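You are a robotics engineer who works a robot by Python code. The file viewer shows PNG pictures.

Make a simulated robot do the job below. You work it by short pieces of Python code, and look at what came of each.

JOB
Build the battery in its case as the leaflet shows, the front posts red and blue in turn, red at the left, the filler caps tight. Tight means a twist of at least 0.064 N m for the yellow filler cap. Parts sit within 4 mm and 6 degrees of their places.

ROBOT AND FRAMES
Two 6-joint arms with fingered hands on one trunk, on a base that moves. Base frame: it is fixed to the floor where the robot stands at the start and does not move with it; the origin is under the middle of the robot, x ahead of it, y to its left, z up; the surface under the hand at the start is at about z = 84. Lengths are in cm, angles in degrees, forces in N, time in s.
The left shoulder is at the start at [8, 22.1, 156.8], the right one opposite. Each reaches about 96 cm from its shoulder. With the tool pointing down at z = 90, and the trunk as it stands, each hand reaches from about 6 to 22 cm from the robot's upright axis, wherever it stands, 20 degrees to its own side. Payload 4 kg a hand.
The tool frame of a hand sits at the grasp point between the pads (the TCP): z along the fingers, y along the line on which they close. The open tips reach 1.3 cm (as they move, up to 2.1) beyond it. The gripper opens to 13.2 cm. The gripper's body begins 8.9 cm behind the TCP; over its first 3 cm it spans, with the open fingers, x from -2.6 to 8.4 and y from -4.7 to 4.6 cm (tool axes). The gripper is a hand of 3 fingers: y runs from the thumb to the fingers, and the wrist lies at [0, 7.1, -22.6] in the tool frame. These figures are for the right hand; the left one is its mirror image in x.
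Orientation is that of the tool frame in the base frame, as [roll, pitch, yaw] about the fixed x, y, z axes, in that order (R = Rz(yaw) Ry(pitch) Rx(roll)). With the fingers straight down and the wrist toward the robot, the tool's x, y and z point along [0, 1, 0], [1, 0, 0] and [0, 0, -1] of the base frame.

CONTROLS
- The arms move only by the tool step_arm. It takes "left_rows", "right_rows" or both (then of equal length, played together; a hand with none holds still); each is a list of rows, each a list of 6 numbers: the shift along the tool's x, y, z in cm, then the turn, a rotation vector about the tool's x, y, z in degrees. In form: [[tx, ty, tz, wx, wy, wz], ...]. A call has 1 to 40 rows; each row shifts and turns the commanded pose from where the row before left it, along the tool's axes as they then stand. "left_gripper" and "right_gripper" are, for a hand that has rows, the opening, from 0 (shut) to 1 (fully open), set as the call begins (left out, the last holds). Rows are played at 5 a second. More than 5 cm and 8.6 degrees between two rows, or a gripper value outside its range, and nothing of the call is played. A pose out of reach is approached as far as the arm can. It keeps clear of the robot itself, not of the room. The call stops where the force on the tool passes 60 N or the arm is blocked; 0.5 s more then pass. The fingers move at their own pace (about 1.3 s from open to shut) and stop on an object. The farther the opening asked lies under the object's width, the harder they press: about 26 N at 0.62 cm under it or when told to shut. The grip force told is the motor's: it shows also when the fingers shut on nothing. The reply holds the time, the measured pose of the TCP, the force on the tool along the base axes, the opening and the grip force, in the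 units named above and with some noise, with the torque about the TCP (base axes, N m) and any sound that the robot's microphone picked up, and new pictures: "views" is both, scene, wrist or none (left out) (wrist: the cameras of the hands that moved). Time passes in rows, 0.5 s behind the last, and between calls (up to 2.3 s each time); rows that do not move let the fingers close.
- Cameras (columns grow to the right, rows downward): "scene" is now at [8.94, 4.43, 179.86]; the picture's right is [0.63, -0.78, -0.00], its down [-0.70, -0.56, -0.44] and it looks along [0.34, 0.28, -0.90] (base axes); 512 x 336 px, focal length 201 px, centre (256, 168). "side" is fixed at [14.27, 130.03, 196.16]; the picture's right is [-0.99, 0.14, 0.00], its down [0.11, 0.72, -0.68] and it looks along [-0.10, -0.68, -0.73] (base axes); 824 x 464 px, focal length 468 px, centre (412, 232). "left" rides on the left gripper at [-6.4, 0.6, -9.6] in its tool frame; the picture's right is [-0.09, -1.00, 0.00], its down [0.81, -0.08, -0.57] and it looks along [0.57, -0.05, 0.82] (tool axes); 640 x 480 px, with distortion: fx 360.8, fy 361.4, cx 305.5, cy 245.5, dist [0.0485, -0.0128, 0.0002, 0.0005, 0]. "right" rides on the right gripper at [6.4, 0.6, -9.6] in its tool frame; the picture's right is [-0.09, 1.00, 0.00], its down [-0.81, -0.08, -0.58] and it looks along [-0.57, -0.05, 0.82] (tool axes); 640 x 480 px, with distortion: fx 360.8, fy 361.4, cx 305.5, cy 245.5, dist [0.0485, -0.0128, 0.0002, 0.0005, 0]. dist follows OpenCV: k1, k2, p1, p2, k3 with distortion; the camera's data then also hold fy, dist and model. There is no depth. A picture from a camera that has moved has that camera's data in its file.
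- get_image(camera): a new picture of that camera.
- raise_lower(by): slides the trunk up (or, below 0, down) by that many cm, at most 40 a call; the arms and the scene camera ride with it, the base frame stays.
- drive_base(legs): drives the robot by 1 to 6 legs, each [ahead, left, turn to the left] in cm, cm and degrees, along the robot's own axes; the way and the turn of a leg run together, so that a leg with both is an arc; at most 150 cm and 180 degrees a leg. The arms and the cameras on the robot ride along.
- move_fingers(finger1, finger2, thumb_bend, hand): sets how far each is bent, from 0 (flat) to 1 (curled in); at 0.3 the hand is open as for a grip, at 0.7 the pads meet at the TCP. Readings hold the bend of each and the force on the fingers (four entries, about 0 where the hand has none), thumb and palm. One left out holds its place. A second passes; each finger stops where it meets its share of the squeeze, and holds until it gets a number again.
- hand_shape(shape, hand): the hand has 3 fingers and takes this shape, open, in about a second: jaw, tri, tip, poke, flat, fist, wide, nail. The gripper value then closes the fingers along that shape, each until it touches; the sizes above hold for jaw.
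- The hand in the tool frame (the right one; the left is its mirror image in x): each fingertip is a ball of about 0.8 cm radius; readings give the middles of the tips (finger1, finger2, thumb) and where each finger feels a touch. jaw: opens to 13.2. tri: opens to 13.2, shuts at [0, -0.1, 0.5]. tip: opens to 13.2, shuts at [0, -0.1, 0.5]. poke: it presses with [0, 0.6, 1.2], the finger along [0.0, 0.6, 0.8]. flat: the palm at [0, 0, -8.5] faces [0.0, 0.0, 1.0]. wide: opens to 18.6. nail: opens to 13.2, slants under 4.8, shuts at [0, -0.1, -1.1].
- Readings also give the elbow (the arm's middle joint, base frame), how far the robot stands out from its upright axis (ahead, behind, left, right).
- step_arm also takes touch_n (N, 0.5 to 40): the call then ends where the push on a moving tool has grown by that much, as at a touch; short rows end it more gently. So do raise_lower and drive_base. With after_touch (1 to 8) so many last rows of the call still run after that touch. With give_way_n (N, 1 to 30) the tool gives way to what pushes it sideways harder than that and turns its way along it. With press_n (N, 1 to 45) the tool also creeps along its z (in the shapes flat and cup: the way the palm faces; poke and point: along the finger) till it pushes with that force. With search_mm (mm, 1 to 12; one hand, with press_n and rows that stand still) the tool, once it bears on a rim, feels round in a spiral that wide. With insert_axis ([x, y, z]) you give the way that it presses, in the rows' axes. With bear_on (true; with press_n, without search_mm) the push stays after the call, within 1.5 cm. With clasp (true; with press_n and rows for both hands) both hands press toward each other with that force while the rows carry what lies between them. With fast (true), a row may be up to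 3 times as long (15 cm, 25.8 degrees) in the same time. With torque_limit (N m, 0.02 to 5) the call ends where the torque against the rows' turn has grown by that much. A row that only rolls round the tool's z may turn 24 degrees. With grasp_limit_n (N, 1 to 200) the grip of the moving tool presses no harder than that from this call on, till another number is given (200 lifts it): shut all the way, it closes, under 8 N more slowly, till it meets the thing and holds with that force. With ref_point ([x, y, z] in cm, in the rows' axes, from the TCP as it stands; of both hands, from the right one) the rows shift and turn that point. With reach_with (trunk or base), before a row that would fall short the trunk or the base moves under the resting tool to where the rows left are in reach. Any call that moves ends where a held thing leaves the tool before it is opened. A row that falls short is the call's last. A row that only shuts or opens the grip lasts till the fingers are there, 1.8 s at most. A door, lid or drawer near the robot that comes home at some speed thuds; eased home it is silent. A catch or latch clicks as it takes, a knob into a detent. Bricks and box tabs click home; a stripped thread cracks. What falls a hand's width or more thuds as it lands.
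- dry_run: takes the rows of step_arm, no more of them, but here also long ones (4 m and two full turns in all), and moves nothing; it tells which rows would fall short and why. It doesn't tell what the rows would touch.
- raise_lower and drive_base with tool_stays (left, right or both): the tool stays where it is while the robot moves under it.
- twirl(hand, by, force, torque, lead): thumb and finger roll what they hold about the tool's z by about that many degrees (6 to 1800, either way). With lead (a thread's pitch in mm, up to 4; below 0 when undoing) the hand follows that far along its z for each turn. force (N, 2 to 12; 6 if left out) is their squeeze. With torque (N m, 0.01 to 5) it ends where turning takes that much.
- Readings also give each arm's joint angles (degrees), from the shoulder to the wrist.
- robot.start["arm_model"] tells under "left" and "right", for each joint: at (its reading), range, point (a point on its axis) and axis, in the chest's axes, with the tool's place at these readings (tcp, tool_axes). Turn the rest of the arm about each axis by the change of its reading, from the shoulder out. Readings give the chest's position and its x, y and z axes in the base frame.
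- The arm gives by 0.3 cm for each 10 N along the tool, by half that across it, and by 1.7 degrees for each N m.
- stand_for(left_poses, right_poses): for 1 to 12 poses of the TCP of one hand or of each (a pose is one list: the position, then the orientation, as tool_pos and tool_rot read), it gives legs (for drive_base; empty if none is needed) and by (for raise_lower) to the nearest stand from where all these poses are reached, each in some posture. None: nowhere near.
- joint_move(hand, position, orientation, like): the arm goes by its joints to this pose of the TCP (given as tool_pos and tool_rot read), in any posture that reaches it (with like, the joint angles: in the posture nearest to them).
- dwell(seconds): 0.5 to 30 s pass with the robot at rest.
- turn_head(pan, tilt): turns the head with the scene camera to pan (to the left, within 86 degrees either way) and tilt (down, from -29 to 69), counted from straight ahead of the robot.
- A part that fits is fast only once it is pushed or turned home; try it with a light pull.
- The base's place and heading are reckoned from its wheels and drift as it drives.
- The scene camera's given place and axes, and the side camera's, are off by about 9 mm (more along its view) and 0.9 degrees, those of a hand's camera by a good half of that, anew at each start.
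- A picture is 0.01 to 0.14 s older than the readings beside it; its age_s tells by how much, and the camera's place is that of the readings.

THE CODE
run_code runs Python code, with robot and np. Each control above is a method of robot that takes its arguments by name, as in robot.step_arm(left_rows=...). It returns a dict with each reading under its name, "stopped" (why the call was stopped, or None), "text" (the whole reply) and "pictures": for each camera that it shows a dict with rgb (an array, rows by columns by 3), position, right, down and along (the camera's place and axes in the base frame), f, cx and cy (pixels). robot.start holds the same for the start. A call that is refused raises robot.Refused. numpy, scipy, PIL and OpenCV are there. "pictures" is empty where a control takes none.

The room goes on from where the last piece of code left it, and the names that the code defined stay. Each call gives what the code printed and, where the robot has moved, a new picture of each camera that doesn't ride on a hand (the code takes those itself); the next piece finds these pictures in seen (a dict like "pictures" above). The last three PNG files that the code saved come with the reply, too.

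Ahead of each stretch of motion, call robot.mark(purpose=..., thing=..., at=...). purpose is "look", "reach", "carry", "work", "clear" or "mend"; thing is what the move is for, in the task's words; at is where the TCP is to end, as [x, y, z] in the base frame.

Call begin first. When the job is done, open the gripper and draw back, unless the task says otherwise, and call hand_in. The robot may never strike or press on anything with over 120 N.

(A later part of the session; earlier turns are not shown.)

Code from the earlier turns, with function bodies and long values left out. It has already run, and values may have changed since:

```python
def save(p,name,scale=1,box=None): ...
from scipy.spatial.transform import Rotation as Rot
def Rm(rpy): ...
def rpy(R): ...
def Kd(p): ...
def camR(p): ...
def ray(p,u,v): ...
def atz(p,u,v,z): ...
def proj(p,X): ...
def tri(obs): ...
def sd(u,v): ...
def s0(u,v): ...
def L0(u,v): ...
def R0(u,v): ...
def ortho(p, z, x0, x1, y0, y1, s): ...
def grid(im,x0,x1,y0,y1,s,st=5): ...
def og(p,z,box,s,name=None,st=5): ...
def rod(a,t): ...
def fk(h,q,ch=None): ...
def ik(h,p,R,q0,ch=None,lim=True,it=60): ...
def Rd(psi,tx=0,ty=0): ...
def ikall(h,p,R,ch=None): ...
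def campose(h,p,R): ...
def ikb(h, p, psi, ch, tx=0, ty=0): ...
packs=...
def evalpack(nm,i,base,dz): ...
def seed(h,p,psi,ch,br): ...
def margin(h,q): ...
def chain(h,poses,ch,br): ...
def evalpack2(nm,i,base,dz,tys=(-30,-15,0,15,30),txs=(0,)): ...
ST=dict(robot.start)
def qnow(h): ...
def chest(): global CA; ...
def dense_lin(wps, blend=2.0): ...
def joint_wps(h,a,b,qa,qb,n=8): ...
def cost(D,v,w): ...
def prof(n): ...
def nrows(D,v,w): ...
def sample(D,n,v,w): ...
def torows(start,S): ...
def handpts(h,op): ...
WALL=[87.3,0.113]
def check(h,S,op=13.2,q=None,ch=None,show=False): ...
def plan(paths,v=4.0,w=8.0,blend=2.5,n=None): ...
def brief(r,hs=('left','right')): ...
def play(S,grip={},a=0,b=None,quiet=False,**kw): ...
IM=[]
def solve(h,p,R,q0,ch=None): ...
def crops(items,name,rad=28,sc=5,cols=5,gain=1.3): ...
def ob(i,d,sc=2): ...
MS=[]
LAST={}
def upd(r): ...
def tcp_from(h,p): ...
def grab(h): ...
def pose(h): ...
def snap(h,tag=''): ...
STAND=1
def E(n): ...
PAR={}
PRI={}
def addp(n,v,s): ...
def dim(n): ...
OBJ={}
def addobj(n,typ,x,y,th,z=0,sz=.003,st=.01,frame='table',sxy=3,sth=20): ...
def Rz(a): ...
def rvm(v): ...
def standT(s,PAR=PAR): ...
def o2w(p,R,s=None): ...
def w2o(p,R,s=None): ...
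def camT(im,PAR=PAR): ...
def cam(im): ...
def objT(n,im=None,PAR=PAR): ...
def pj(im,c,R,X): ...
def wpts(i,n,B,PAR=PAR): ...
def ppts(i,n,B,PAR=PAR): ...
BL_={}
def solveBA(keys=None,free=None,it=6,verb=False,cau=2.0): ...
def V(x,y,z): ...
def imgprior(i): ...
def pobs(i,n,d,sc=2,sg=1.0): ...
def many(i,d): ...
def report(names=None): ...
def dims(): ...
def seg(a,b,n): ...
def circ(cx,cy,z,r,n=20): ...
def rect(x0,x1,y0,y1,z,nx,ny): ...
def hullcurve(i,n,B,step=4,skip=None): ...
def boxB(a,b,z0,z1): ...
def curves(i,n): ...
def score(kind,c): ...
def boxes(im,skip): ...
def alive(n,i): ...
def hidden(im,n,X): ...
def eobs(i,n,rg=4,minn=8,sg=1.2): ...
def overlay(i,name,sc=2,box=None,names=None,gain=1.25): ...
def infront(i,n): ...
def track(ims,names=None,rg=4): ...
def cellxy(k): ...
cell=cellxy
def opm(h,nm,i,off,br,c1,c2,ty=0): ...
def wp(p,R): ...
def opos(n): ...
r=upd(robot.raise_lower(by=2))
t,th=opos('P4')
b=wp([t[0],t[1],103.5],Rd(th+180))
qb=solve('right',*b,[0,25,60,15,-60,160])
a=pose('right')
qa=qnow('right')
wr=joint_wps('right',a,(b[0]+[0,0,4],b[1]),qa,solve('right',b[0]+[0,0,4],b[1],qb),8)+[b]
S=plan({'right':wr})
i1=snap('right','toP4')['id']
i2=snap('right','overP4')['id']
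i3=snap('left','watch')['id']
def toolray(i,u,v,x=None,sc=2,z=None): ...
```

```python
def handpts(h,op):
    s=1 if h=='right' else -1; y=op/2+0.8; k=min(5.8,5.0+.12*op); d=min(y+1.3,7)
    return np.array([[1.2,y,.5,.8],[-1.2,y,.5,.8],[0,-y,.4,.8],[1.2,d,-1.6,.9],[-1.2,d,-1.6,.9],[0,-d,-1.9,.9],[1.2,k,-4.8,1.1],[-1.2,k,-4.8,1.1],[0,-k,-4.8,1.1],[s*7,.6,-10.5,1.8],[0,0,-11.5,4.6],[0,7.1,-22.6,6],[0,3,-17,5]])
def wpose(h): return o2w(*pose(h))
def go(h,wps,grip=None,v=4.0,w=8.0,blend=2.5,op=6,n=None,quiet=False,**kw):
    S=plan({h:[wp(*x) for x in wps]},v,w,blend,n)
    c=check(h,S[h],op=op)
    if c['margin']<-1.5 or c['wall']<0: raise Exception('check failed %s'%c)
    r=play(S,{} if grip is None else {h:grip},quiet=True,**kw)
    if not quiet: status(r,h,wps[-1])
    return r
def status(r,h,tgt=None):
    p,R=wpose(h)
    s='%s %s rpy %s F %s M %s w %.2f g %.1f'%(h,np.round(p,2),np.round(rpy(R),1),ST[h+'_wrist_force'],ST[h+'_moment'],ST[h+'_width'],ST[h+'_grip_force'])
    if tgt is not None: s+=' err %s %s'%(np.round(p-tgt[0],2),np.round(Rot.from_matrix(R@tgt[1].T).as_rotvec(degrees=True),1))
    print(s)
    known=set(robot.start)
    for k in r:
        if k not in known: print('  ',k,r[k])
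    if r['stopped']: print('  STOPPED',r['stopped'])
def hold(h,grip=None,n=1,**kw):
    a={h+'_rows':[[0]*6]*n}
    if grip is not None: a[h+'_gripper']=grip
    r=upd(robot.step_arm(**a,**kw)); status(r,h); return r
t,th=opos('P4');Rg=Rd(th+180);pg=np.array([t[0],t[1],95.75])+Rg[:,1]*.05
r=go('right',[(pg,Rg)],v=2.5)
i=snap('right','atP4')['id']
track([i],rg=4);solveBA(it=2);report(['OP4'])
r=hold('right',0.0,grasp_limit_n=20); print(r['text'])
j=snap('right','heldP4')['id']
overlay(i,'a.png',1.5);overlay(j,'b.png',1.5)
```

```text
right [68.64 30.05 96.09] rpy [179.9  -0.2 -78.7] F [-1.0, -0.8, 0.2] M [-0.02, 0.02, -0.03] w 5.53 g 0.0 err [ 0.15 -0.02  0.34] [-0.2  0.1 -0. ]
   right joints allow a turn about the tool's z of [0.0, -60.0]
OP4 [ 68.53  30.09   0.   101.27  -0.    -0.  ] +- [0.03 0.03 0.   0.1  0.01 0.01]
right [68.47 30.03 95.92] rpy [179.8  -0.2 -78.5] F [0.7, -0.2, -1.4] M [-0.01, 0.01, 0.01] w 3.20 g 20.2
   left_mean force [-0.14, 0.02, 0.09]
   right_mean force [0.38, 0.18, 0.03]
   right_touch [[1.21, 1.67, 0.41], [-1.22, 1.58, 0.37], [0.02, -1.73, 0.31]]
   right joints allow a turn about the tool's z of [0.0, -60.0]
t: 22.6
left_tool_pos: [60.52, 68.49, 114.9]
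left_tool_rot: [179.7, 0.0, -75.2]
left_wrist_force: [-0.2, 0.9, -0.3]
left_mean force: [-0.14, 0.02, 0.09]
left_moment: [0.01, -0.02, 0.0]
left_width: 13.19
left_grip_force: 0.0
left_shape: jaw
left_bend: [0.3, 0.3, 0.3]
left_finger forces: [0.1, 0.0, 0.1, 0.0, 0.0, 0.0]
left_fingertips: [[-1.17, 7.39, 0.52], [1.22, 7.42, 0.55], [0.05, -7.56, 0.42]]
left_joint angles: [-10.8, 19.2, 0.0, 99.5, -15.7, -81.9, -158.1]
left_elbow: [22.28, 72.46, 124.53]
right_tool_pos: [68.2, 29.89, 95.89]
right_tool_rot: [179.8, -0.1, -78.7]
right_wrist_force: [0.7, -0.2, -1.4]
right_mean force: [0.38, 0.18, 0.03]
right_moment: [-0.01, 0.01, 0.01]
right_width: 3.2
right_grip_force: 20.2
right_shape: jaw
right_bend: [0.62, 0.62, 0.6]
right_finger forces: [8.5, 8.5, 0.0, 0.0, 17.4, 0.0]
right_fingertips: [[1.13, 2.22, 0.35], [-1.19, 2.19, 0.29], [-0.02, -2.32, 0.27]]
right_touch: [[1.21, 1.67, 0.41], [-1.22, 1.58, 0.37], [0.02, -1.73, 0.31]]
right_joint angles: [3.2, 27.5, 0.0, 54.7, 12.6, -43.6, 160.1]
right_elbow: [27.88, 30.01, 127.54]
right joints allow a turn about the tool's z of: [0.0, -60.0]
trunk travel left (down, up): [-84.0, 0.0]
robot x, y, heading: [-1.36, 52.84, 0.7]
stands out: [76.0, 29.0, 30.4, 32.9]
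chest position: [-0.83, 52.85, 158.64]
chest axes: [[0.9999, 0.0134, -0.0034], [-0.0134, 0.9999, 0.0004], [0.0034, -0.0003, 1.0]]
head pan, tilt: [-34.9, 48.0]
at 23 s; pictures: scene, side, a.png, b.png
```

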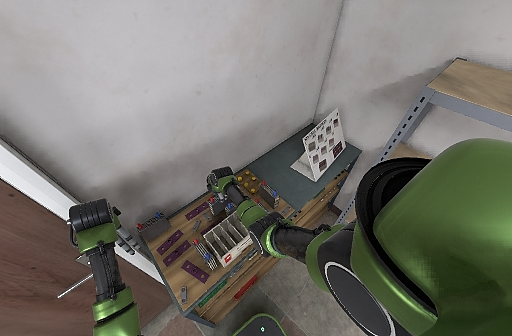

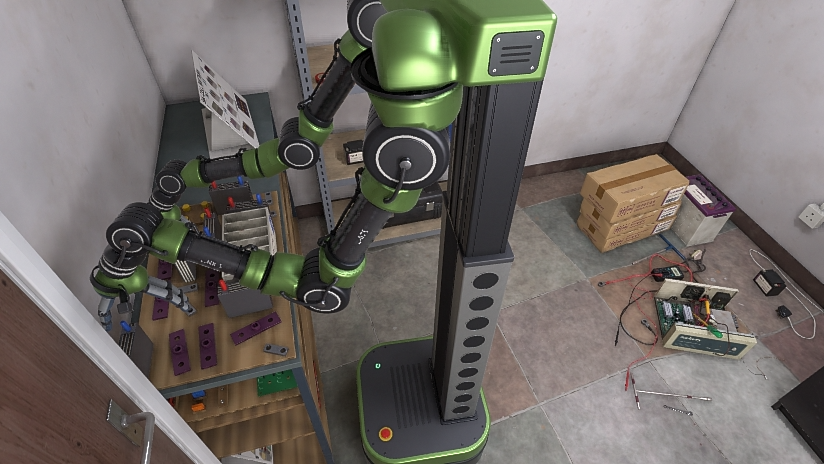

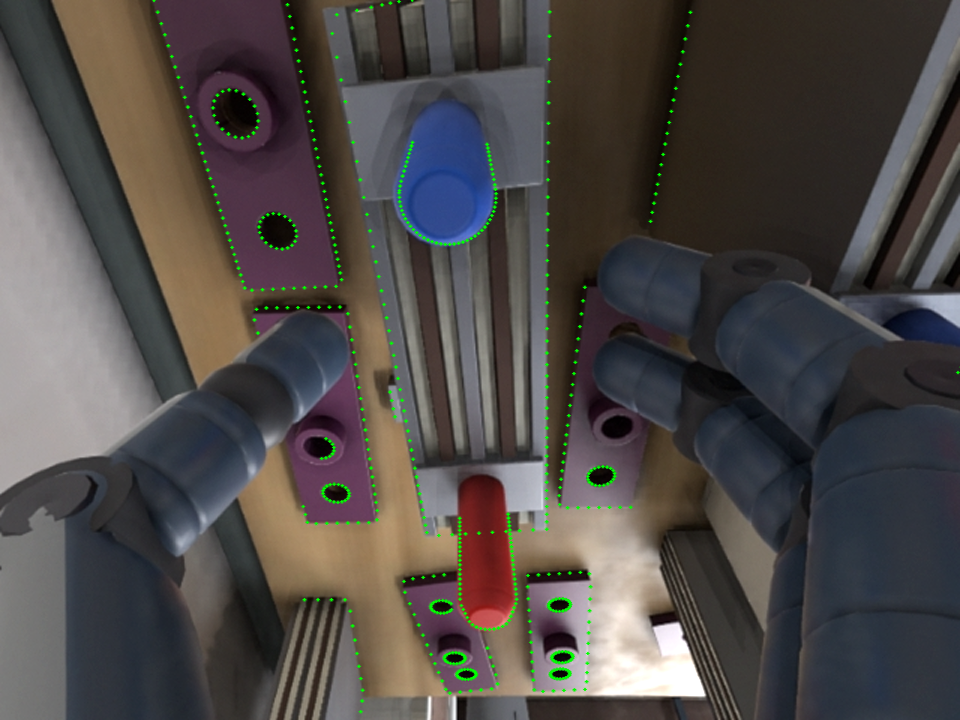

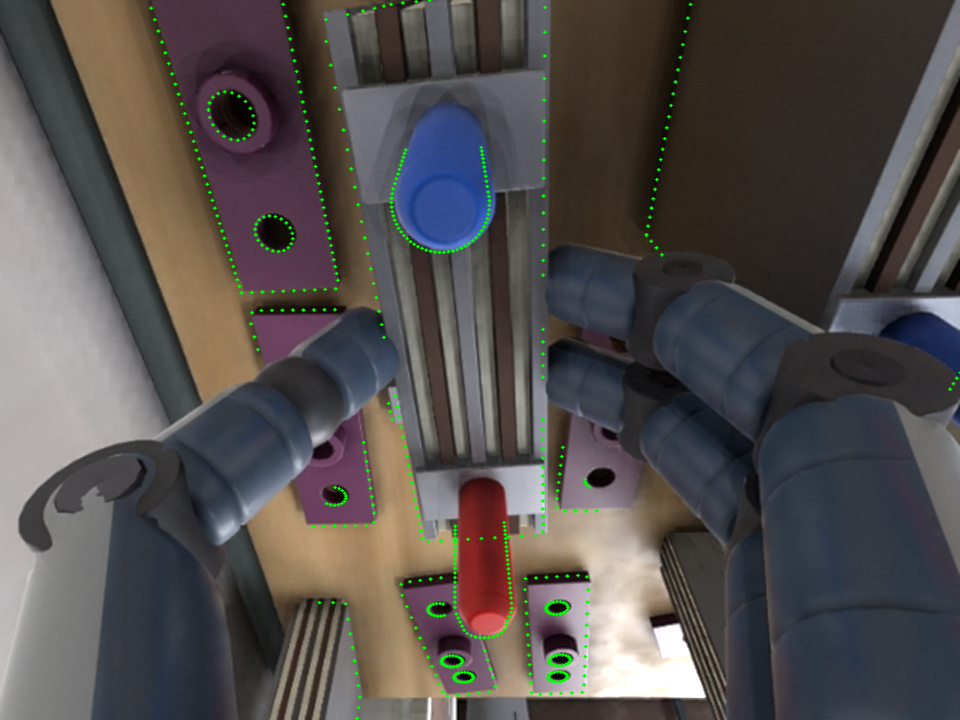

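```python
for h in('left','right'):
    a=np.array([np.r_[m[1],m[2]] for m in MS if m[0]==h]);print(h,len(a),a.mean(0),a.std(0))
def avgpose(h):
    p,R=tcp_from(h,grab(h));p2,R2=np.array(ST[h+'_tool_pos']),Rm(ST[h+'_tool_rot'])
    return (p+p2)/2,R@Rot.from_rotvec(Rot.from_matrix(R.T@R2).as_rotvec()/2).as_matrix()
CUR={}
def upd(r):
    for k,v in r.items():
        if k!='pictures': ST[k]=v
    LAST.clear();CUR.clear(); return r
def pose(h):
    if h in CUR and 'I%d'%CUR[h] in PAR:
        _,_,p,R=camT(IM[CUR[h]]); return w2o(p,R)
    return avgpose(h)
def snap(h,tag=''):
    p=dict(grab(h)); p.update(h=h,tag=tag,stand=STAND,tcp=avgpose(h),tips=np.array(ST[h+'_fingertips']),id=len(IM)); IM.append(p); CUR[h]=p['id']; return p['id']
def imgprior(i):
    if 'I%d'%i not in PAR: addp('I%d'%i,[0]*6,[.08]*3+[.08]*3)
for k in PAR:
    if k[0]=='I': PRI[k][1][:]=[.1]*3+[.1]*3
def tohand(n,nh,i,sxy=.3,sz=.3,sth=2,st=2):
    # object n goes into the hand from picture i on
    im=IM[i];t,R=objT(n,im);_,_,p,Rt=camT(im);F=Rt@np.diag([1,-1,-1.]);tl=F.T@(t-p);Rl=F.T@R
    newobj(nh,OBJ[n]['typ'],tl,Rl,'tool',sxy,sz,sth,st);OBJ[n]['t1']=i;OBJ[nh].update(t0=i,h=im['h'],ref=i)
def decomp(R):
    z=R[:,2];ax=np.cross([0,0,1],z);s=np.linalg.norm(ax);v=ax/(s+1e-12)*np.degrees(np.arctan2(s,z[2]));Q=rvm(v).T@R
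    return np.degrees(np.arctan2(Q[1,0],Q[0,0])),v[0],v[1]
def newobj(n,typ,t,R,frame,sxy,sz,sth,st):
    OBJ[n]=dict(typ=typ,frame=frame);addp('O'+n,[*t,*decomp(R)],[sxy,sxy,sz,sth,st,st])
def objT(n,im=None,PAR=PAR):
    v=PAR['O'+n];o=OBJ[n];R=rvm(np.array([v[4],v[5],0]))@Rz(v[3]);t=v[:3].copy()
    if o['frame']=='table': t[2]+=PAR['D'][1]
    elif o['frame']=='tool':
        if im is None or im['h']!=o['h']: im=IM[(im or {}).get('other',o['ref'])]
        _,_,p,Rt=camT(im,PAR); F=Rt@np.diag([1,-1,-1.]); t=p+F@t;R=F@R
    return t,R
for rg in (5,3):
    track([11,12],rg=rg,names=[n for n in OBJ if n!='P4']);track([11],['P4'],rg=rg); solveBA(it=2)
report(['mleft','mright','S1','OP4','Ocase','I9','I11','I12']);dims()
print(camT(IM[11])[2],camT(IM[12])[2])
tohand('P4','P4h',12)
for rg in (8,4,3): eobs(12,'P4h',rg);solveBA([('e',12,'P4h')],['OP4h'],it=3)
report(['OP4h']);t,R=objT('P4h',IM[12]);print(t,decomp(R))
```

```text
left 2 [ -6.34   0.44  -9.65 -26.53  29.04 -92.04] [0.05 0.02 0.03 0.02 0.09 0.05]
right 6 [  6.38   0.58  -9.6  -26.46 -29.14  92.01] [0.08 0.07 0.08 0.04 0.06 0.09]
mleft [-0.22 -0.75 -0.4   0.44  0.47 -0.39] +- [0.07 0.08 0.14 0.06 0.07 0.1 ]
mright [-0.12 -0.26 -0.17 -0.04  0.34 -0.12] +- [0.05 0.08 0.14 0.06 0.06 0.09]
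S1 [ 0.21  0.12 -0.02] +- [0.11 0.1  0.09]
OP4 [ 68.57  30.08   0.   101.19  -0.    -0.  ] +- [0.07 0.07 0.   0.13 0.01 0.01]
Ocase [48.51 32.68  0.    7.26 -0.   -0.  ] +- [0.09 0.08 0.   0.14 0.01 0.01]
I9 [ 0.03 -0.07  0.11 -0.06  0.06 -0.06] +- [0.05 0.05 0.04 0.06 0.06 0.05]
I11 [-0.11  0.01 -0.09  0.06 -0.06  0.08] +- [0.05 0.05 0.05 0.06 0.06 0.05]
I12 [ 0.05  0.04  0.02  0.04 -0.02 -0.09] +- [0.05 0.05 0.05 0.06 0.07 0.05]
{'one': (1.0, 0.0), 'z0': (85.22, 0.15), 'pa': (6.06, 0.02), 'pb': (1.66, 0.01), 'ph': (10.81, 0.04), 'ps': (4.2, 0.01), 'pr': (0.59, 0.0), 'pt': (14.37, 0.04), 'prt': (0.43, 0.01), 'pc': (0.35, 0.03), 'cl': (12.29, 0.04), 'cw': (6.69, 0.03), 'ch': (12.0, 0.04), 'cwall': (0.48, 0.02), 'cdiv': (0.44, 0.02), 'cpitch': (3.99, 0.01), 'vl': (6.57, 0.02), 'vw': (1.9, 0.01), 'vt': (0.59, 0.03), 'vh': (0.69, 0.01), 'vni': (0.69, 0.01), 'vnh': (1.62, 0.03), 'kl': (3.1, 0.02), 'kw': (1.1, 0.01), 'kt': (0.67, 0.03), 'kh': (0.7, 0.01), 'ks': (2.0, 0.01), 'yr': (1.05, 0.01), 'yt': (2.31, 0.06), 'yh': (1.33, 0.04), 'vs': (4.21, 0.01)}
[68.53 30.08 96.  ] [68.55 30.06 95.94]
OP4h [  0.07   0.06 -10.68 179.88   0.16  -0.27] +- [0.07 0.05 0.03 0.09 0.23 0.24]
[68.6  29.98 85.26] (np.float64(101.20812032892225), np.float64(-0.3981501369511887), np.float64(-0.11554751445221517))
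at 23 s; pictures: none, as the robot has not moved
```

```python
def tcp_for(nh,t,Ro):
    v=PAR['O'+nh];Rl=rvm(np.array([v[4],v[5],0]))@Rz(v[3]);F=Ro@Rl.T
    return np.array(t)-F@v[:3],F@np.diag([1,-1,-1.])
def caseP(x,y,z):
    t,R=objT('case');return t+R@[x,y,z]
def celly(k): return dim('cpitch')*(3.5-k)
def pack_tgt(nh,k,dz):  # dz: bottom of the pack over the rim
    return tcp_for(nh,caseP(0,celly(k),dim('ch')+dz),Rz(PAR['Ocase'][3]+(180 if k%2 else 0)))
def up(x,dz): return (x[0]+[0,0,dz],x[1])
def atz_(x,z): return (np.r_[x[0][:2],z],x[1])
T=pack_tgt('P4h',1,1.0);a=wpose('right');print(T[0],rpy(T[1]))
robot.mark(purpose='carry',thing='plate pack for cell 1',at=list(np.round(wp(*pack_tgt('P4h',1,-8.9))[0],1)))
wps=[atz_(a,111.6),atz_(T,111.6),T]
S=plan({'right':[wp(*x) for x in wps]},v=3.6,w=7,blend=2.0);print(check('right',S['right'],op=3.3,show=True))
print(robot.dry_run(right_rows=torows(pose('right'),S['right']))['text'])
```

```text
[ 47.24  42.55 108.9 ] [179.84   0.27   7.38]
[68.2 29.9 97.3] [180.  -0. -79.] [  3.  27.  58.  12. -46. 161.] [11.1  3.  96.   9. ]
[ 68.2  29.9 100.2] [180.  -0. -79.] [  3.  26.  64.  11. -52. 162.] [ 9.7  6.2 98.9  9. ]
[ 68.2  29.9 103.7] [180.  -0. -79.] [  3.  26.  70.  10. -58. 164.] [  8.3   6.5 102.4   9. ]
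[ 68.2  29.9 107.3] [180.  -0. -79.] [  3.  26.  76.  10. -63. 165.] [  7.2   5.7 106.    9. ]
[ 68.2  29.9 110.8] [180.  -0. -78.] [  3.  27.  81.   9. -69. 166.] [  6.5   5.5 109.5   9. ]
[ 66.5  30.9 111.6] [180.  -0. -72.] [  3.  25.  85.  13. -73. 160.] [ 12.3   5.8 110.3  10.6]
[ 64.8  31.9 111.6] [180.  -0. -65.] [  3.  23.  88.  18. -75. 154.] [ 18.3   6.  110.3  12.3]
[ 63.1  32.9 111.6] [180.  -0. -58.] [  3.  21.  91.  21. -79. 148.] [ 23.9   5.6 110.3  14.1]
[ 61.4  33.9 111.6] [180.  -0. -51.] [  2.  19.  94.  25. -82. 143.] [ 29.2   5.3 110.3  15.9]
[ 59.7  34.9 111.6] [180.   0. -44.] [  2.  17.  97.  28. -85. 138.] [ 29.9   5.  110.3  17.6]
[ 58.   35.9 111.6] [180.   0. -37.] [  1.  16.  99.  31. -89. 133.] [ 26.4   4.7 110.3  18.4]
[ 56.3  36.9 111.6] [180.   0. -30.] [  1.  14. 101.  34. -92. 129.] [ 22.8   4.5 110.3  19.4]
[ 54.6  37.9 111.6] [180.   0. -23.] [ -0.  13. 103.  36. -96. 124.] [ 19.3   4.2 110.3  20.4]
[ 52.9  39.  111.6] [180.   0. -16.] [ -1.  12. 104.  38. -99. 120.] [ 15.6   4.  110.3  21.5]
[ 51.2  40.  111.6] [180.   0. -10.] [  -2.   11.  106.   40. -103.  117.] [ 12.    3.8 110.3  22.7]
[ 49.5  41.  111.6] [180.   0.  -3.] [  -3.   10.  107.   41. -107.  113.] [  8.5   3.7 110.3  23.9]
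[ 47.8  42.  111.6] [180.   0.   4.] [  -5.    8.  109.   43. -110.  109.] [  5.    3.5 110.3  25.3]
[ 47.   42.4 110. ] [180.   0.   7.] [  -6.    7.  108.   43. -110.  106.] [  5.4   3.4 108.7  26. ]
[ 47.   42.4 108.9] [180.   0.   7.] [  -6.    7.  106.   42. -108.  105.] [  6.7   1.3 107.6  26. ]
{'margin': np.float64(5.0), 'dq': np.float64(6.5), 'zmin': np.float64(96.0), 'wall': np.float64(9.0), 'q': array([  -6.,    7.,  106.,   42., -108.,  105.])}
every row is in reach
right fingertips at the last pose, as now bent (base frame): [[48.5, 40.6, 108.6], [46.1, 40.3, 108.6], [46.8, 44.9, 108.7]]
at 23 s; pictures: scene, side
```

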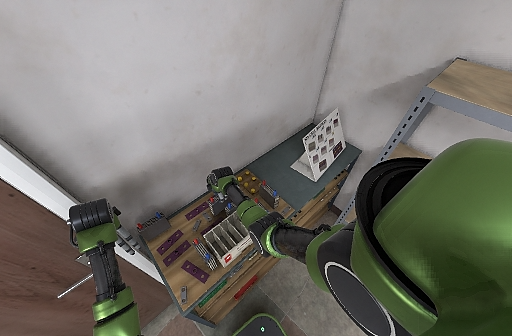

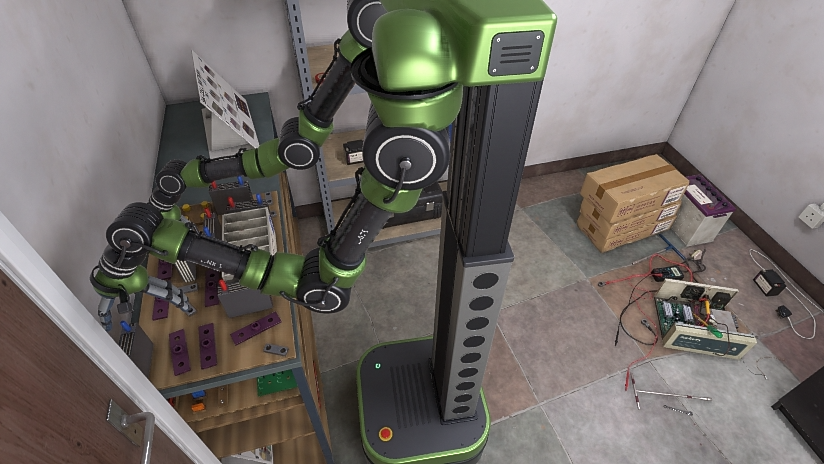

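```python
r=go('right',[atz_(a,112),atz_(T,111.8),T],v=3.6,w=7,blend=3.0,op=3.3)
i=snap('right','overcell1');j=snap('left','watch');IM[j]['other']=i
print(ST['right_fingertips'],ST['right_finger forces'])
def locate(i,names=None,rgs=(6,3),extra=[]):
    names=[n for n in (names or OBJ) if OBJ[n]['frame']!='tool']
    for rg in rgs:
        track([i],names,rg);solveBA([k for k in BL_ if BL_[k][0]==i],['I%d'%i]+extra,it=3)
locate(i);locate(j)
def refit(nh,i,new=None,rgs=(8,4,3),**kw):
    if new:
        o=OBJ[nh];OBJ[new]=dict(o,t0=i,ref=i);o['t1']=i;addp('O'+new,PAR['O'+nh],PRI['O'+nh][1]);nh=new
    for rg in rgs: eobs(i,nh,rg);solveBA([('e',i,nh)],['O'+nh],it=3)
    report(['O'+nh]);return nh
nh=refit('P4h',i,'P4h2')
def relcase(n,i=None):
    t,R=objT(n,None if i is None else IM[i]);tc,Rc=objT('case');return np.round(Rc.T@(t-tc),2),np.round(decomp(Rc.T@R),2)
print(relcase(nh,i),celly(1))
overlay(i,'a.png');overlay(j,'b.png')
```

```text
right [ 47.38  42.54 109.13] rpy [179.8   0.2   7. ] F [-1.2, 0.7, -9.1] M [0.01, -0.02, -0.02] w 3.11 g 20.4 err [ 0.14 -0.    0.23] [ 0.  -0.  -0.4]
   right_touch [[1.21, 1.67, 0.46], [-1.22, 1.68, 0.46], [0.04, -1.68, 0.25]]
   right joints allow a turn about the tool's z of [70.0, -10.0]
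[[1.15, 2.18, 0.47], [-1.21, 2.26, 0.47], [-0.02, -2.32, 0.27]] [8.0, 8.2, 0.0, 0.0, 16.1, 0.1]
OP4h2 [  0.11   0.19 -10.81 179.86   0.95  -0.48] +- [0.07 0.05 0.03 0.09 0.24 0.24]
(array([ 0.14, 10.08, 13.05]), array([179.52,   0.91,  -0.29])) 9.977101554630636
at 27 s; pictures: scene, side, a.png, b.png
```

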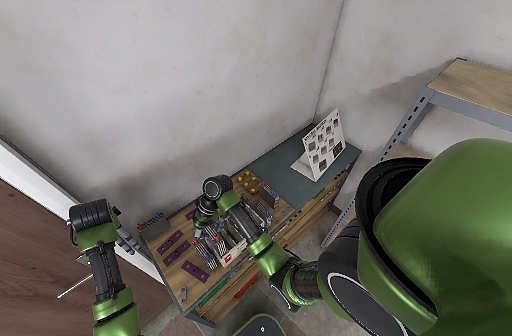

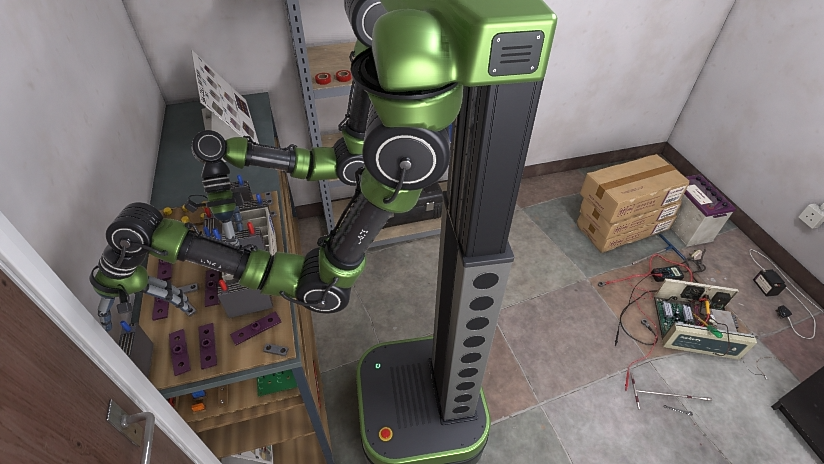

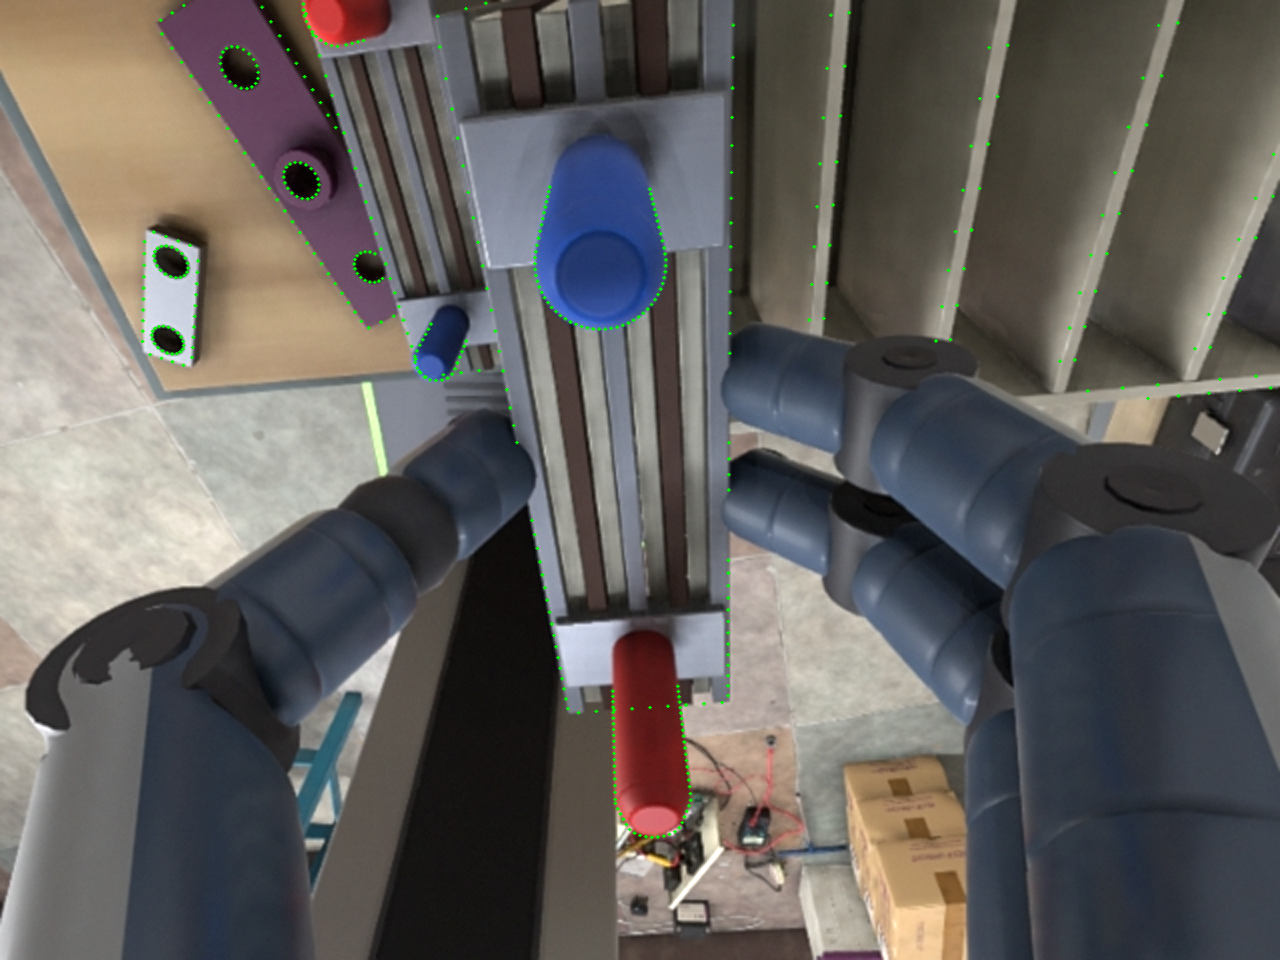

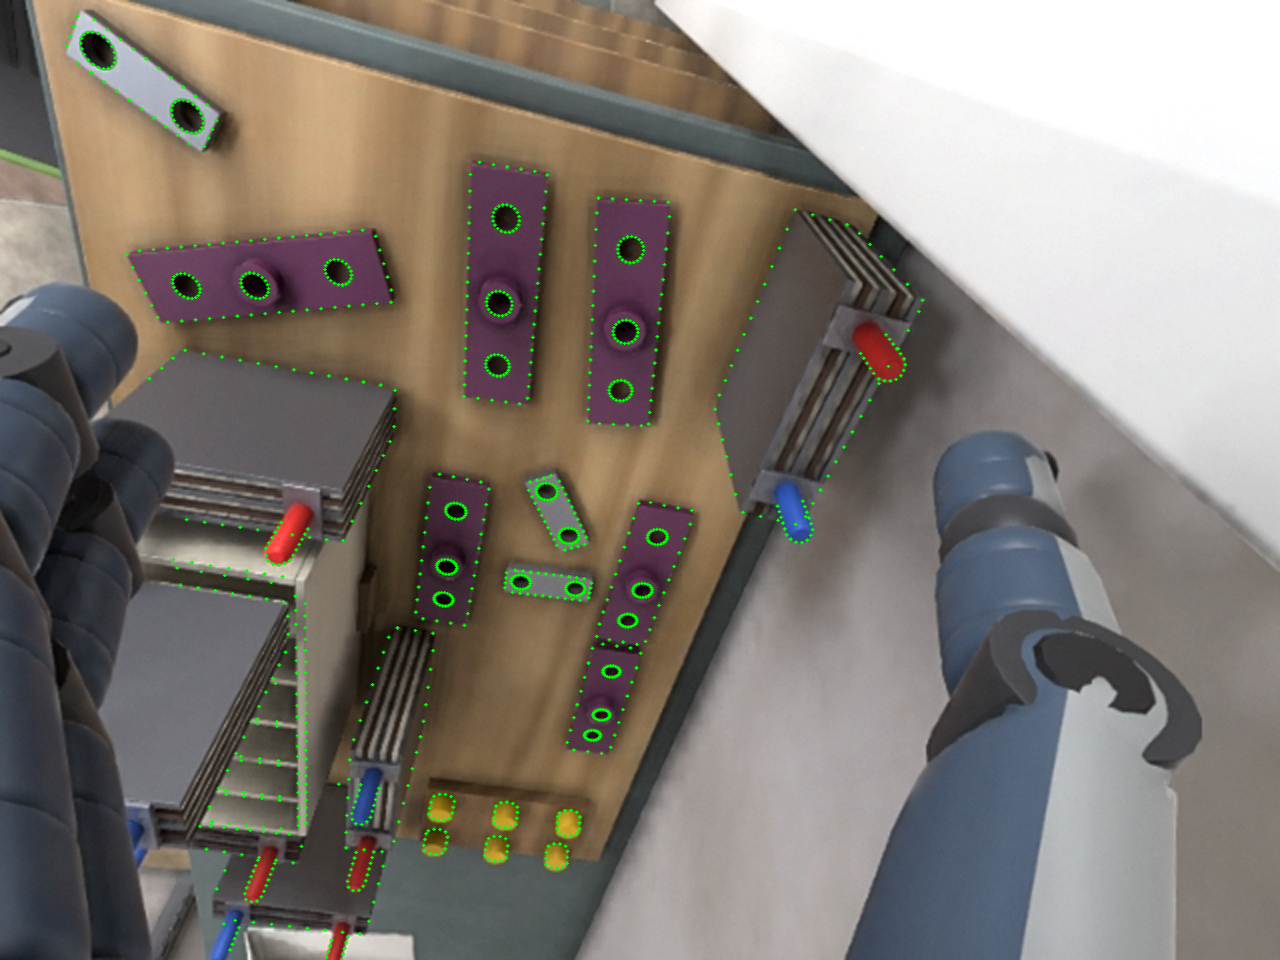

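```python
for rg in (3,2):
    eobs(j,nh,rg);solveBA([('e',i,nh),('e',j,nh)],['O'+nh],it=3,verb=True)
report(['O'+nh,'I%d'%i]);print(relcase(nh,i),celly(1))
robot.mark(purpose='carry',thing='plate pack into cell 1',at=list(np.round(wp(*pack_tgt(nh,1,-9.3))[0],1)))
r=go('right',[pack_tgt(nh,1,0.5),pack_tgt(nh,1,-1.2)],v=0.6,blend=0.3,op=3.3,touch_n=4)
print(ST['right_fingertips'])
i2=snap('right','entering');locate(i2);nh=refit(nh,i2,'P4h3');print(relcase(nh,i2))
j=snap('left');save(IM[j],'a.png',5,(40,240,200,440))
```

```text
13 P4h2:0.3
14 P4h2:0.2
13 P4h2:0.3
14 P4h2:0.2
OP4h2 [  0.09   0.21 -10.82 179.87   1.03  -0.42] +- [0.04 0.05 0.03 0.09 0.21 0.15]
I13 [-0.05 -0.04 -0.05  0.13 -0.02 -0.03] +- [0.02 0.02 0.02 0.05 0.06 0.05]
(array([ 0.12, 10.1 , 13.04]), array([179.53,   0.99,  -0.23])) 9.977101554630636
right [ 47.14  42.82 106.86] rpy [179.1   0.1   7.5] F [0.4, -0.9, -9.0] M [-0.08, -0.05, -0.03] w 3.11 g 19.5 err [-0.11  0.26  0.01] [ 0.1 -0.3  0.1]
   right_touch [[1.26, 1.74, 0.48], [-1.1, 1.55, 0.44], [-0.06, -1.71, 0.31]]
   right joints allow a turn about the tool's z of [70.0, -10.0]
[[1.15, 2.18, 0.47], [-1.21, 2.26, 0.47], [-0.02, -2.32, 0.27]]
OP4h3 [  0.11   0.11 -10.82 179.65   0.46  -0.48] +- [0.07 0.05 0.03 0.09 0.22 0.24]
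(array([ 0.  , 10.05, 10.82]), array([179.89,  -0.37,  -0.38]))
at 29 s; pictures: scene, side, a.png
```

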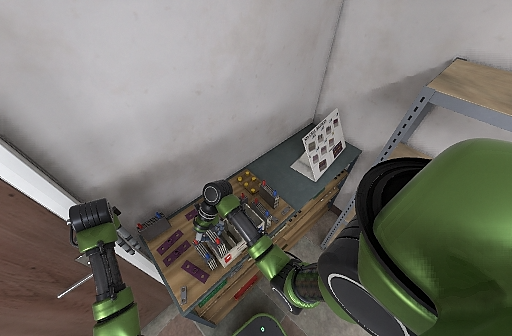

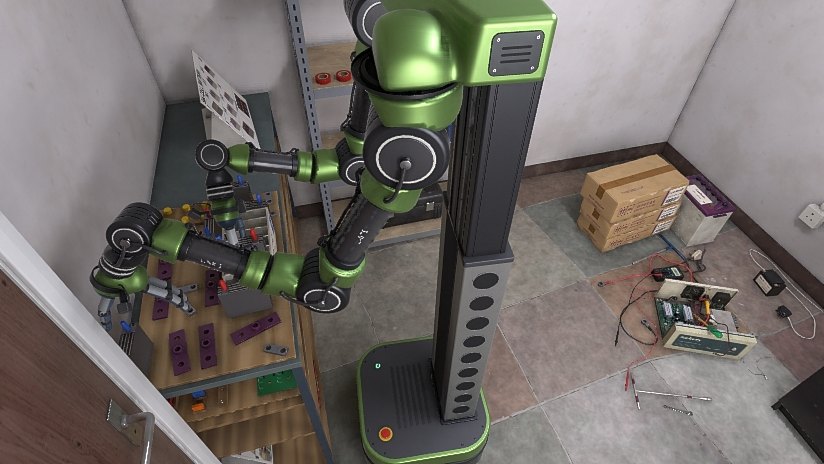

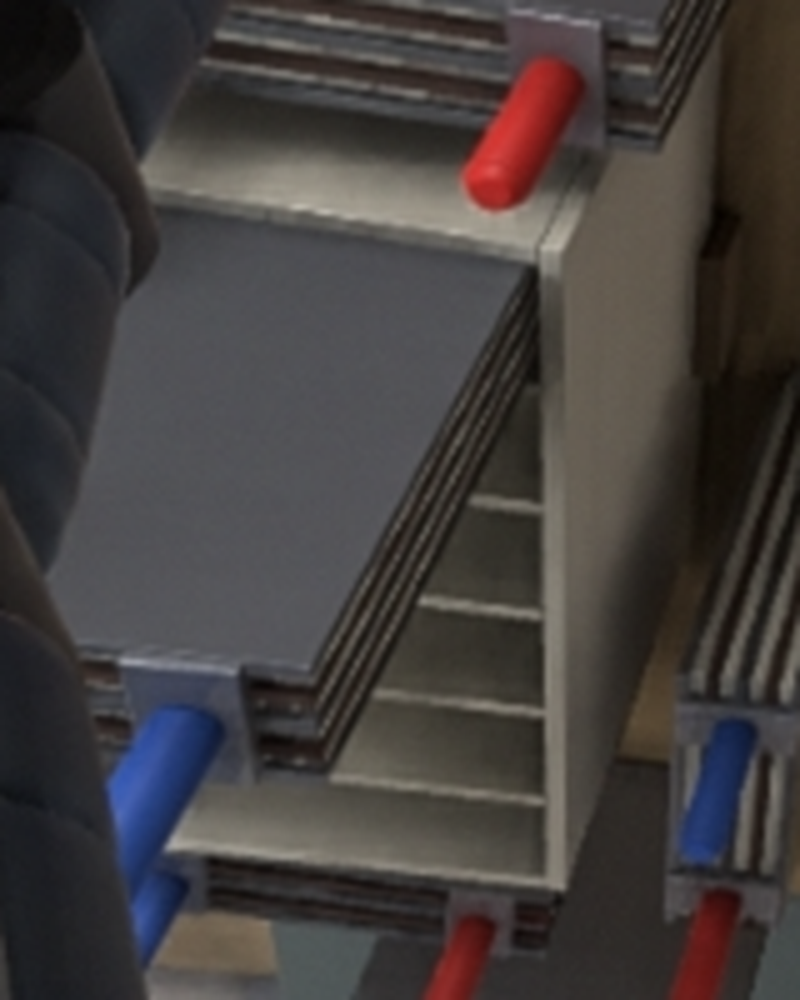

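```python
T=pack_tgt(nh,1,-9.5);print(T[0])
r=go('right',[T],v=2.0,op=3.3,touch_n=6)
i=snap('right','deep');locate(i);nh=refit(nh,i,'P4h4');print(relcase(nh,i),wpose('right')[0],ST['right_fingertips'],ST['right_finger forces'])
overlay(i,'a.png',1.5)
```

```text
[47.23 42.54 98.54]
right [47.23 42.66 98.61] rpy [179.2   0.7   7.5] F [-1.1, -1.2, -6.9] M [-0.04, -0.04, -0.04] w 3.03 g 19.9 err [-0.01  0.12  0.07] [-0.4  0.2 -0.1]
   right_touch [[1.24, 1.75, 0.59], [-1.11, 1.6, 0.48], [-0.01, -1.8, 0.43]]
   right joints allow a turn about the tool's z of [70.0, -30.0]
OP4h4 [  0.23   0.03 -10.89 179.63  -0.15  -1.06] +- [0.07 0.05 0.03 0.09 0.23 0.24]
(array([-0.01,  9.95,  2.48]), array([179.84,  -0.73,  -0.33])) [47.15 42.61 98.58] [[1.15, 2.18, 0.47], [-1.21, 2.26, 0.47], [0.04, -2.39, 0.36]] [10.5, 8.5, 0.0, 0.2, 16.3, 0.1]
at 33 s; pictures: scene, side, a.png
```

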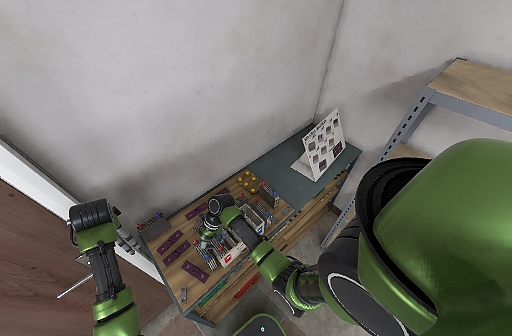

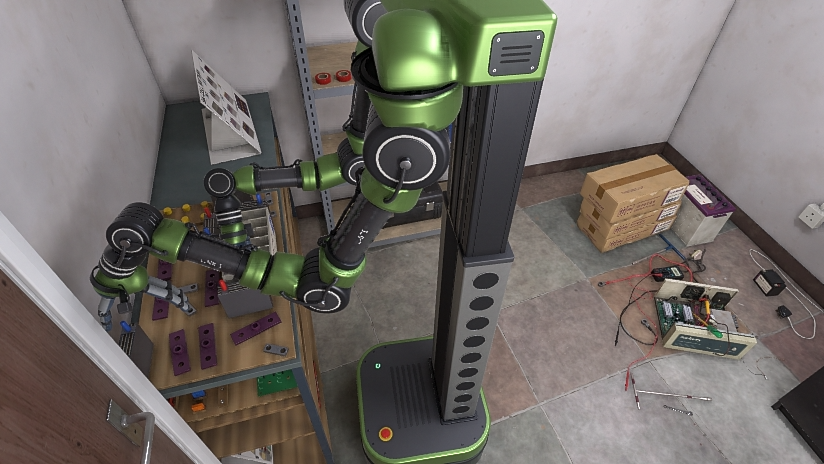

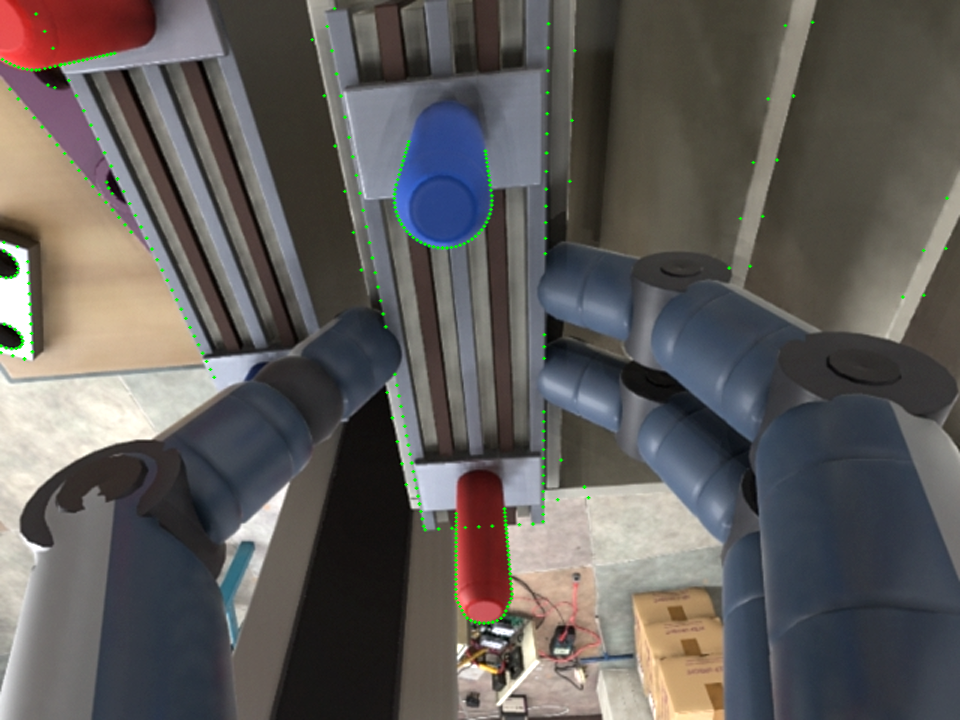

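```python
def seat(n,typ,k,x,z,th,t0,sz=.5):
    newobj(n,typ,caseP(x,celly(k),z),Rz(PAR['Ocase'][3]+th),'world',.15,sz,.7,.6);OBJ[n]['t0']=t0
robot.mark(purpose='clear',thing='plate pack in cell 1',at=list(np.round(pose('right')[0]+[0,0,7],1)))
r=hold('right',0.33)
OBJ[nh]['t1']=len(IM)
r=go('right',[up(wpose('right'),7)],op=4.4)
i=snap('right','seated')
seat('Q1','pack',1,0,1.0,180,i);OBJ['Q1']['body']=False;OBJ['case']['cells']=[2,3,4,5,6]
locate(i,[n for n in OBJ if n!='Q1']);refit('Q1',i,rgs=(14,8,4,3));print(relcase('Q1'))
overlay(i,'a.png',1.5)
```

```text
right [47.13 42.71 98.43] rpy [179.3   0.6   7.6] F [0.9, 0.5, -1.0] M [-0.02, 0.01, -0.01] w 4.44 g 0.1
   left_mean force [0.09, -0.16, -0.06]
   right_mean force [-0.22, -0.43, -1.46]
   right joints allow a turn about the tool's z of [70.0, -30.0]
right [ 47.2   42.53 105.48] rpy [179.3   0.6   7.5] F [-0.3, -0.1, 0.6] M [0.01, -0.01, -0.02] w 4.45 g 0.0 err [ 0.07 -0.18  0.05] [-0.  -0.  -0.1]
   right joints allow a turn about the tool's z of [70.0, -10.0]
OQ1 [  47.26   42.52   85.72 -172.87    0.08   -0.07] +- [0.11 0.09 0.08 0.15 0.4  0.39]
(array([0.  , 9.93, 0.51]), array([179.87,   0.07,  -0.08]))
at 35 s; pictures: scene, side, a.png
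```

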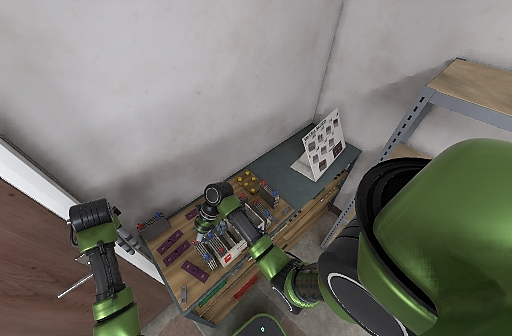

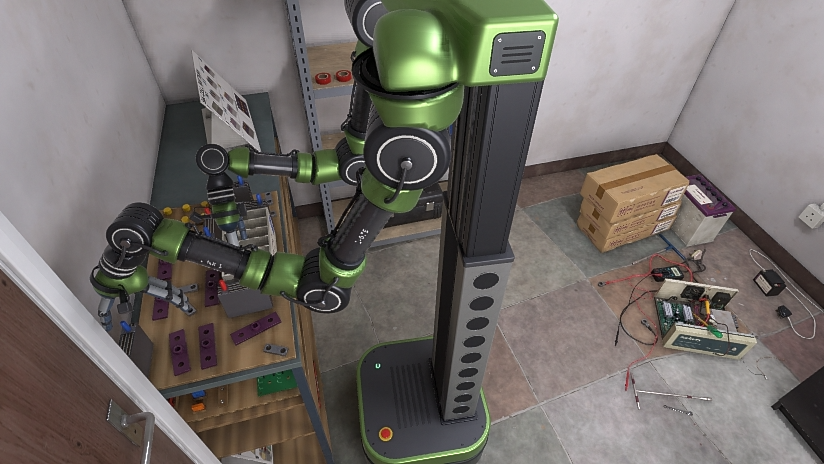

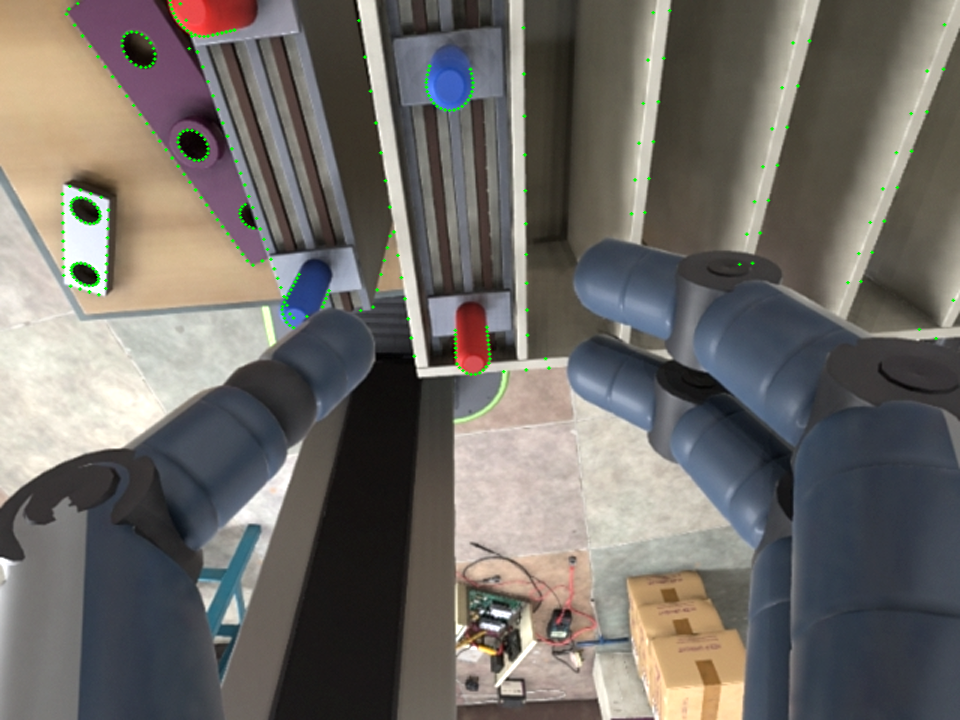

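```python
solveBA(it=2);report(['mleft','mright','S1','OP6','OP3','Ocase']);
for n in packs: packs[n]=(tuple(PAR['O'+n][:2]),PAR['O'+n][3])
def opm(h,nm,i,off,br,c1,c2,ty=0):
    c,d=packs[nm];dt=PAR['Ocase'][3]+(180 if i%2 else 0);rot=(dt-d+180)%360-180;a=d+off;b=a+rot;o=np.array([-.3,-.1,.25])
    m1=chain(h,[(o+(*c,95.6),a,0,ty),(o+(*c,103),a,0,ty)],np.array(c1),br)
    m2=chain(h,[(o+(*cell(i),108.8),b,0,ty),(o+(*cell(i),98.4),b,0,ty)],np.array(c2),br)
    return np.round(m1+m2).astype(int).tolist()
for x in (-9,-11,-13,-15):
    for y in (16,20,24,28):
        c=[x,y,158.7];print((x,y),'P6>3',opm('left','P6',3,180,-1,chest()+[0,0,-6],c)[2:],'P3>5',opm('right','P3',5,0,1,c,c))
t,th=opos('P6');Ro=Rz(th)
def lean_grasp(phi,depth=0.8):
    n=Ro@[0,1,0]   # toward the robot
    piv=t+n*dim('pb');Q=rod(np.cross([0,0,1],n),np.radians(phi))
    Rg=Rd(th+180);pg=t+[0,0,dim('ph')-depth+.35]+Rg[:,1]*.05
    return piv+Q@(pg-piv),Q@Rg
for phi in (6,8,10):
    G=lean_grasp(phi);print(phi,G[0],rpy(G[1]),check('left',[wp(*up(G,7)),wp(*G)],op=7.4))
```

```text
mleft [-0.21 -0.75 -0.48  0.4   0.46 -0.4 ] +- [0.06 0.06 0.09 0.06 0.06 0.08]
mright [-0.14 -0.22 -0.19  0.03  0.35 -0.13] +- [0.04 0.04 0.08 0.04 0.05 0.08]
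S1 [ 0.22  0.11 -0.02] +- [0.08 0.08 0.08]
OP6 [74.23 62.93 -0.   95.16 -0.   -0.  ] +- [0.1  0.09 0.   0.21 0.01 0.01]
OP3 [ 60.37  24.57  -0.   -82.57   0.    -0.  ] +- [0.06 0.06 0.   0.14 0.01 0.01]
Ocase [48.51 32.67 -0.    7.22 -0.   -0.  ] +- [0.07 0.07 0.   0.12 0.01 0.01]
(-9, 16) P6>3 [0, 13] P3>5 [-99, 4, -99]
(-9, 20) P6>3 [-2, 12] P3>5 [-99, 2, 21]
(-9, 24) P6>3 [-4, 10] P3>5 [17, 11, 2, 17]
(-9, 28) P6>3 [-5, 10] P3>5 [9, 5, 2, 16]
(-11, 16) P6>3 [2, 15] P3>5 [-99, 8, -99]
(-11, 20) P6>3 [0, 14] P3>5 [-99, 5, -99]
(-11, 24) P6>3 [-2, 13] P3>5 [-99, 4, 22]
(-11, 28) P6>3 [-3, 12] P3>5 [10, 5, 4, 19]
(-13, 16) P6>3 [4, 18] P3>5 [-99, 15, -99]
(-13, 20) P6>3 [2, 16] P3>5 [-99, 9, -99]
(-13, 24) P6>3 [1, 16] P3>5 [-99, 7, -99]
(-13, 28) P6>3 [0, 16] P3>5 [-99, 7, 24]
(-15, 16) P6>3 [6, 20] P3>5 [-99, -99]
(-15, 20) P6>3 [4, 19] P3>5 [-99, 14, -99]
(-15, 24) P6>3 [3, 20] P3>5 [-99, 11, -99]
(-15, 28) P6>3 [2, 22] P3>5 [-99, 9, -99]
6 [73.1  62.82 95.73] [-174.      0.    -84.84] {'margin': np.float64(18.6), 'dq': np.float64(46.5), 'zmin': np.float64(94.0), 'wall': np.float64(-0.2), 'q': array([ -14.,   41.,   29.,  -28.,  -28., -142.])}
8 [72.73 62.79 95.74] [-172.     -0.    -84.84] {'margin': np.float64(19.5), 'dq': np.float64(43.2), 'zmin': np.float64(93.8), 'wall': np.float64(0.3), 'q': array([ -14.,   38.,   35.,  -29.,  -29., -141.])}
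10 [72.37 62.76 95.74] [-170.      0.    -84.84] {'margin': np.float64(20.6), 'dq': np.float64(40.3), 'zmin': np.float64(93.7), 'wall': np.float64(0.8), 'q': array([ -15.,   35.,   39.,  -31.,  -29., -140.])}
at 35 s; pictures: none, as the robot has not moved
```

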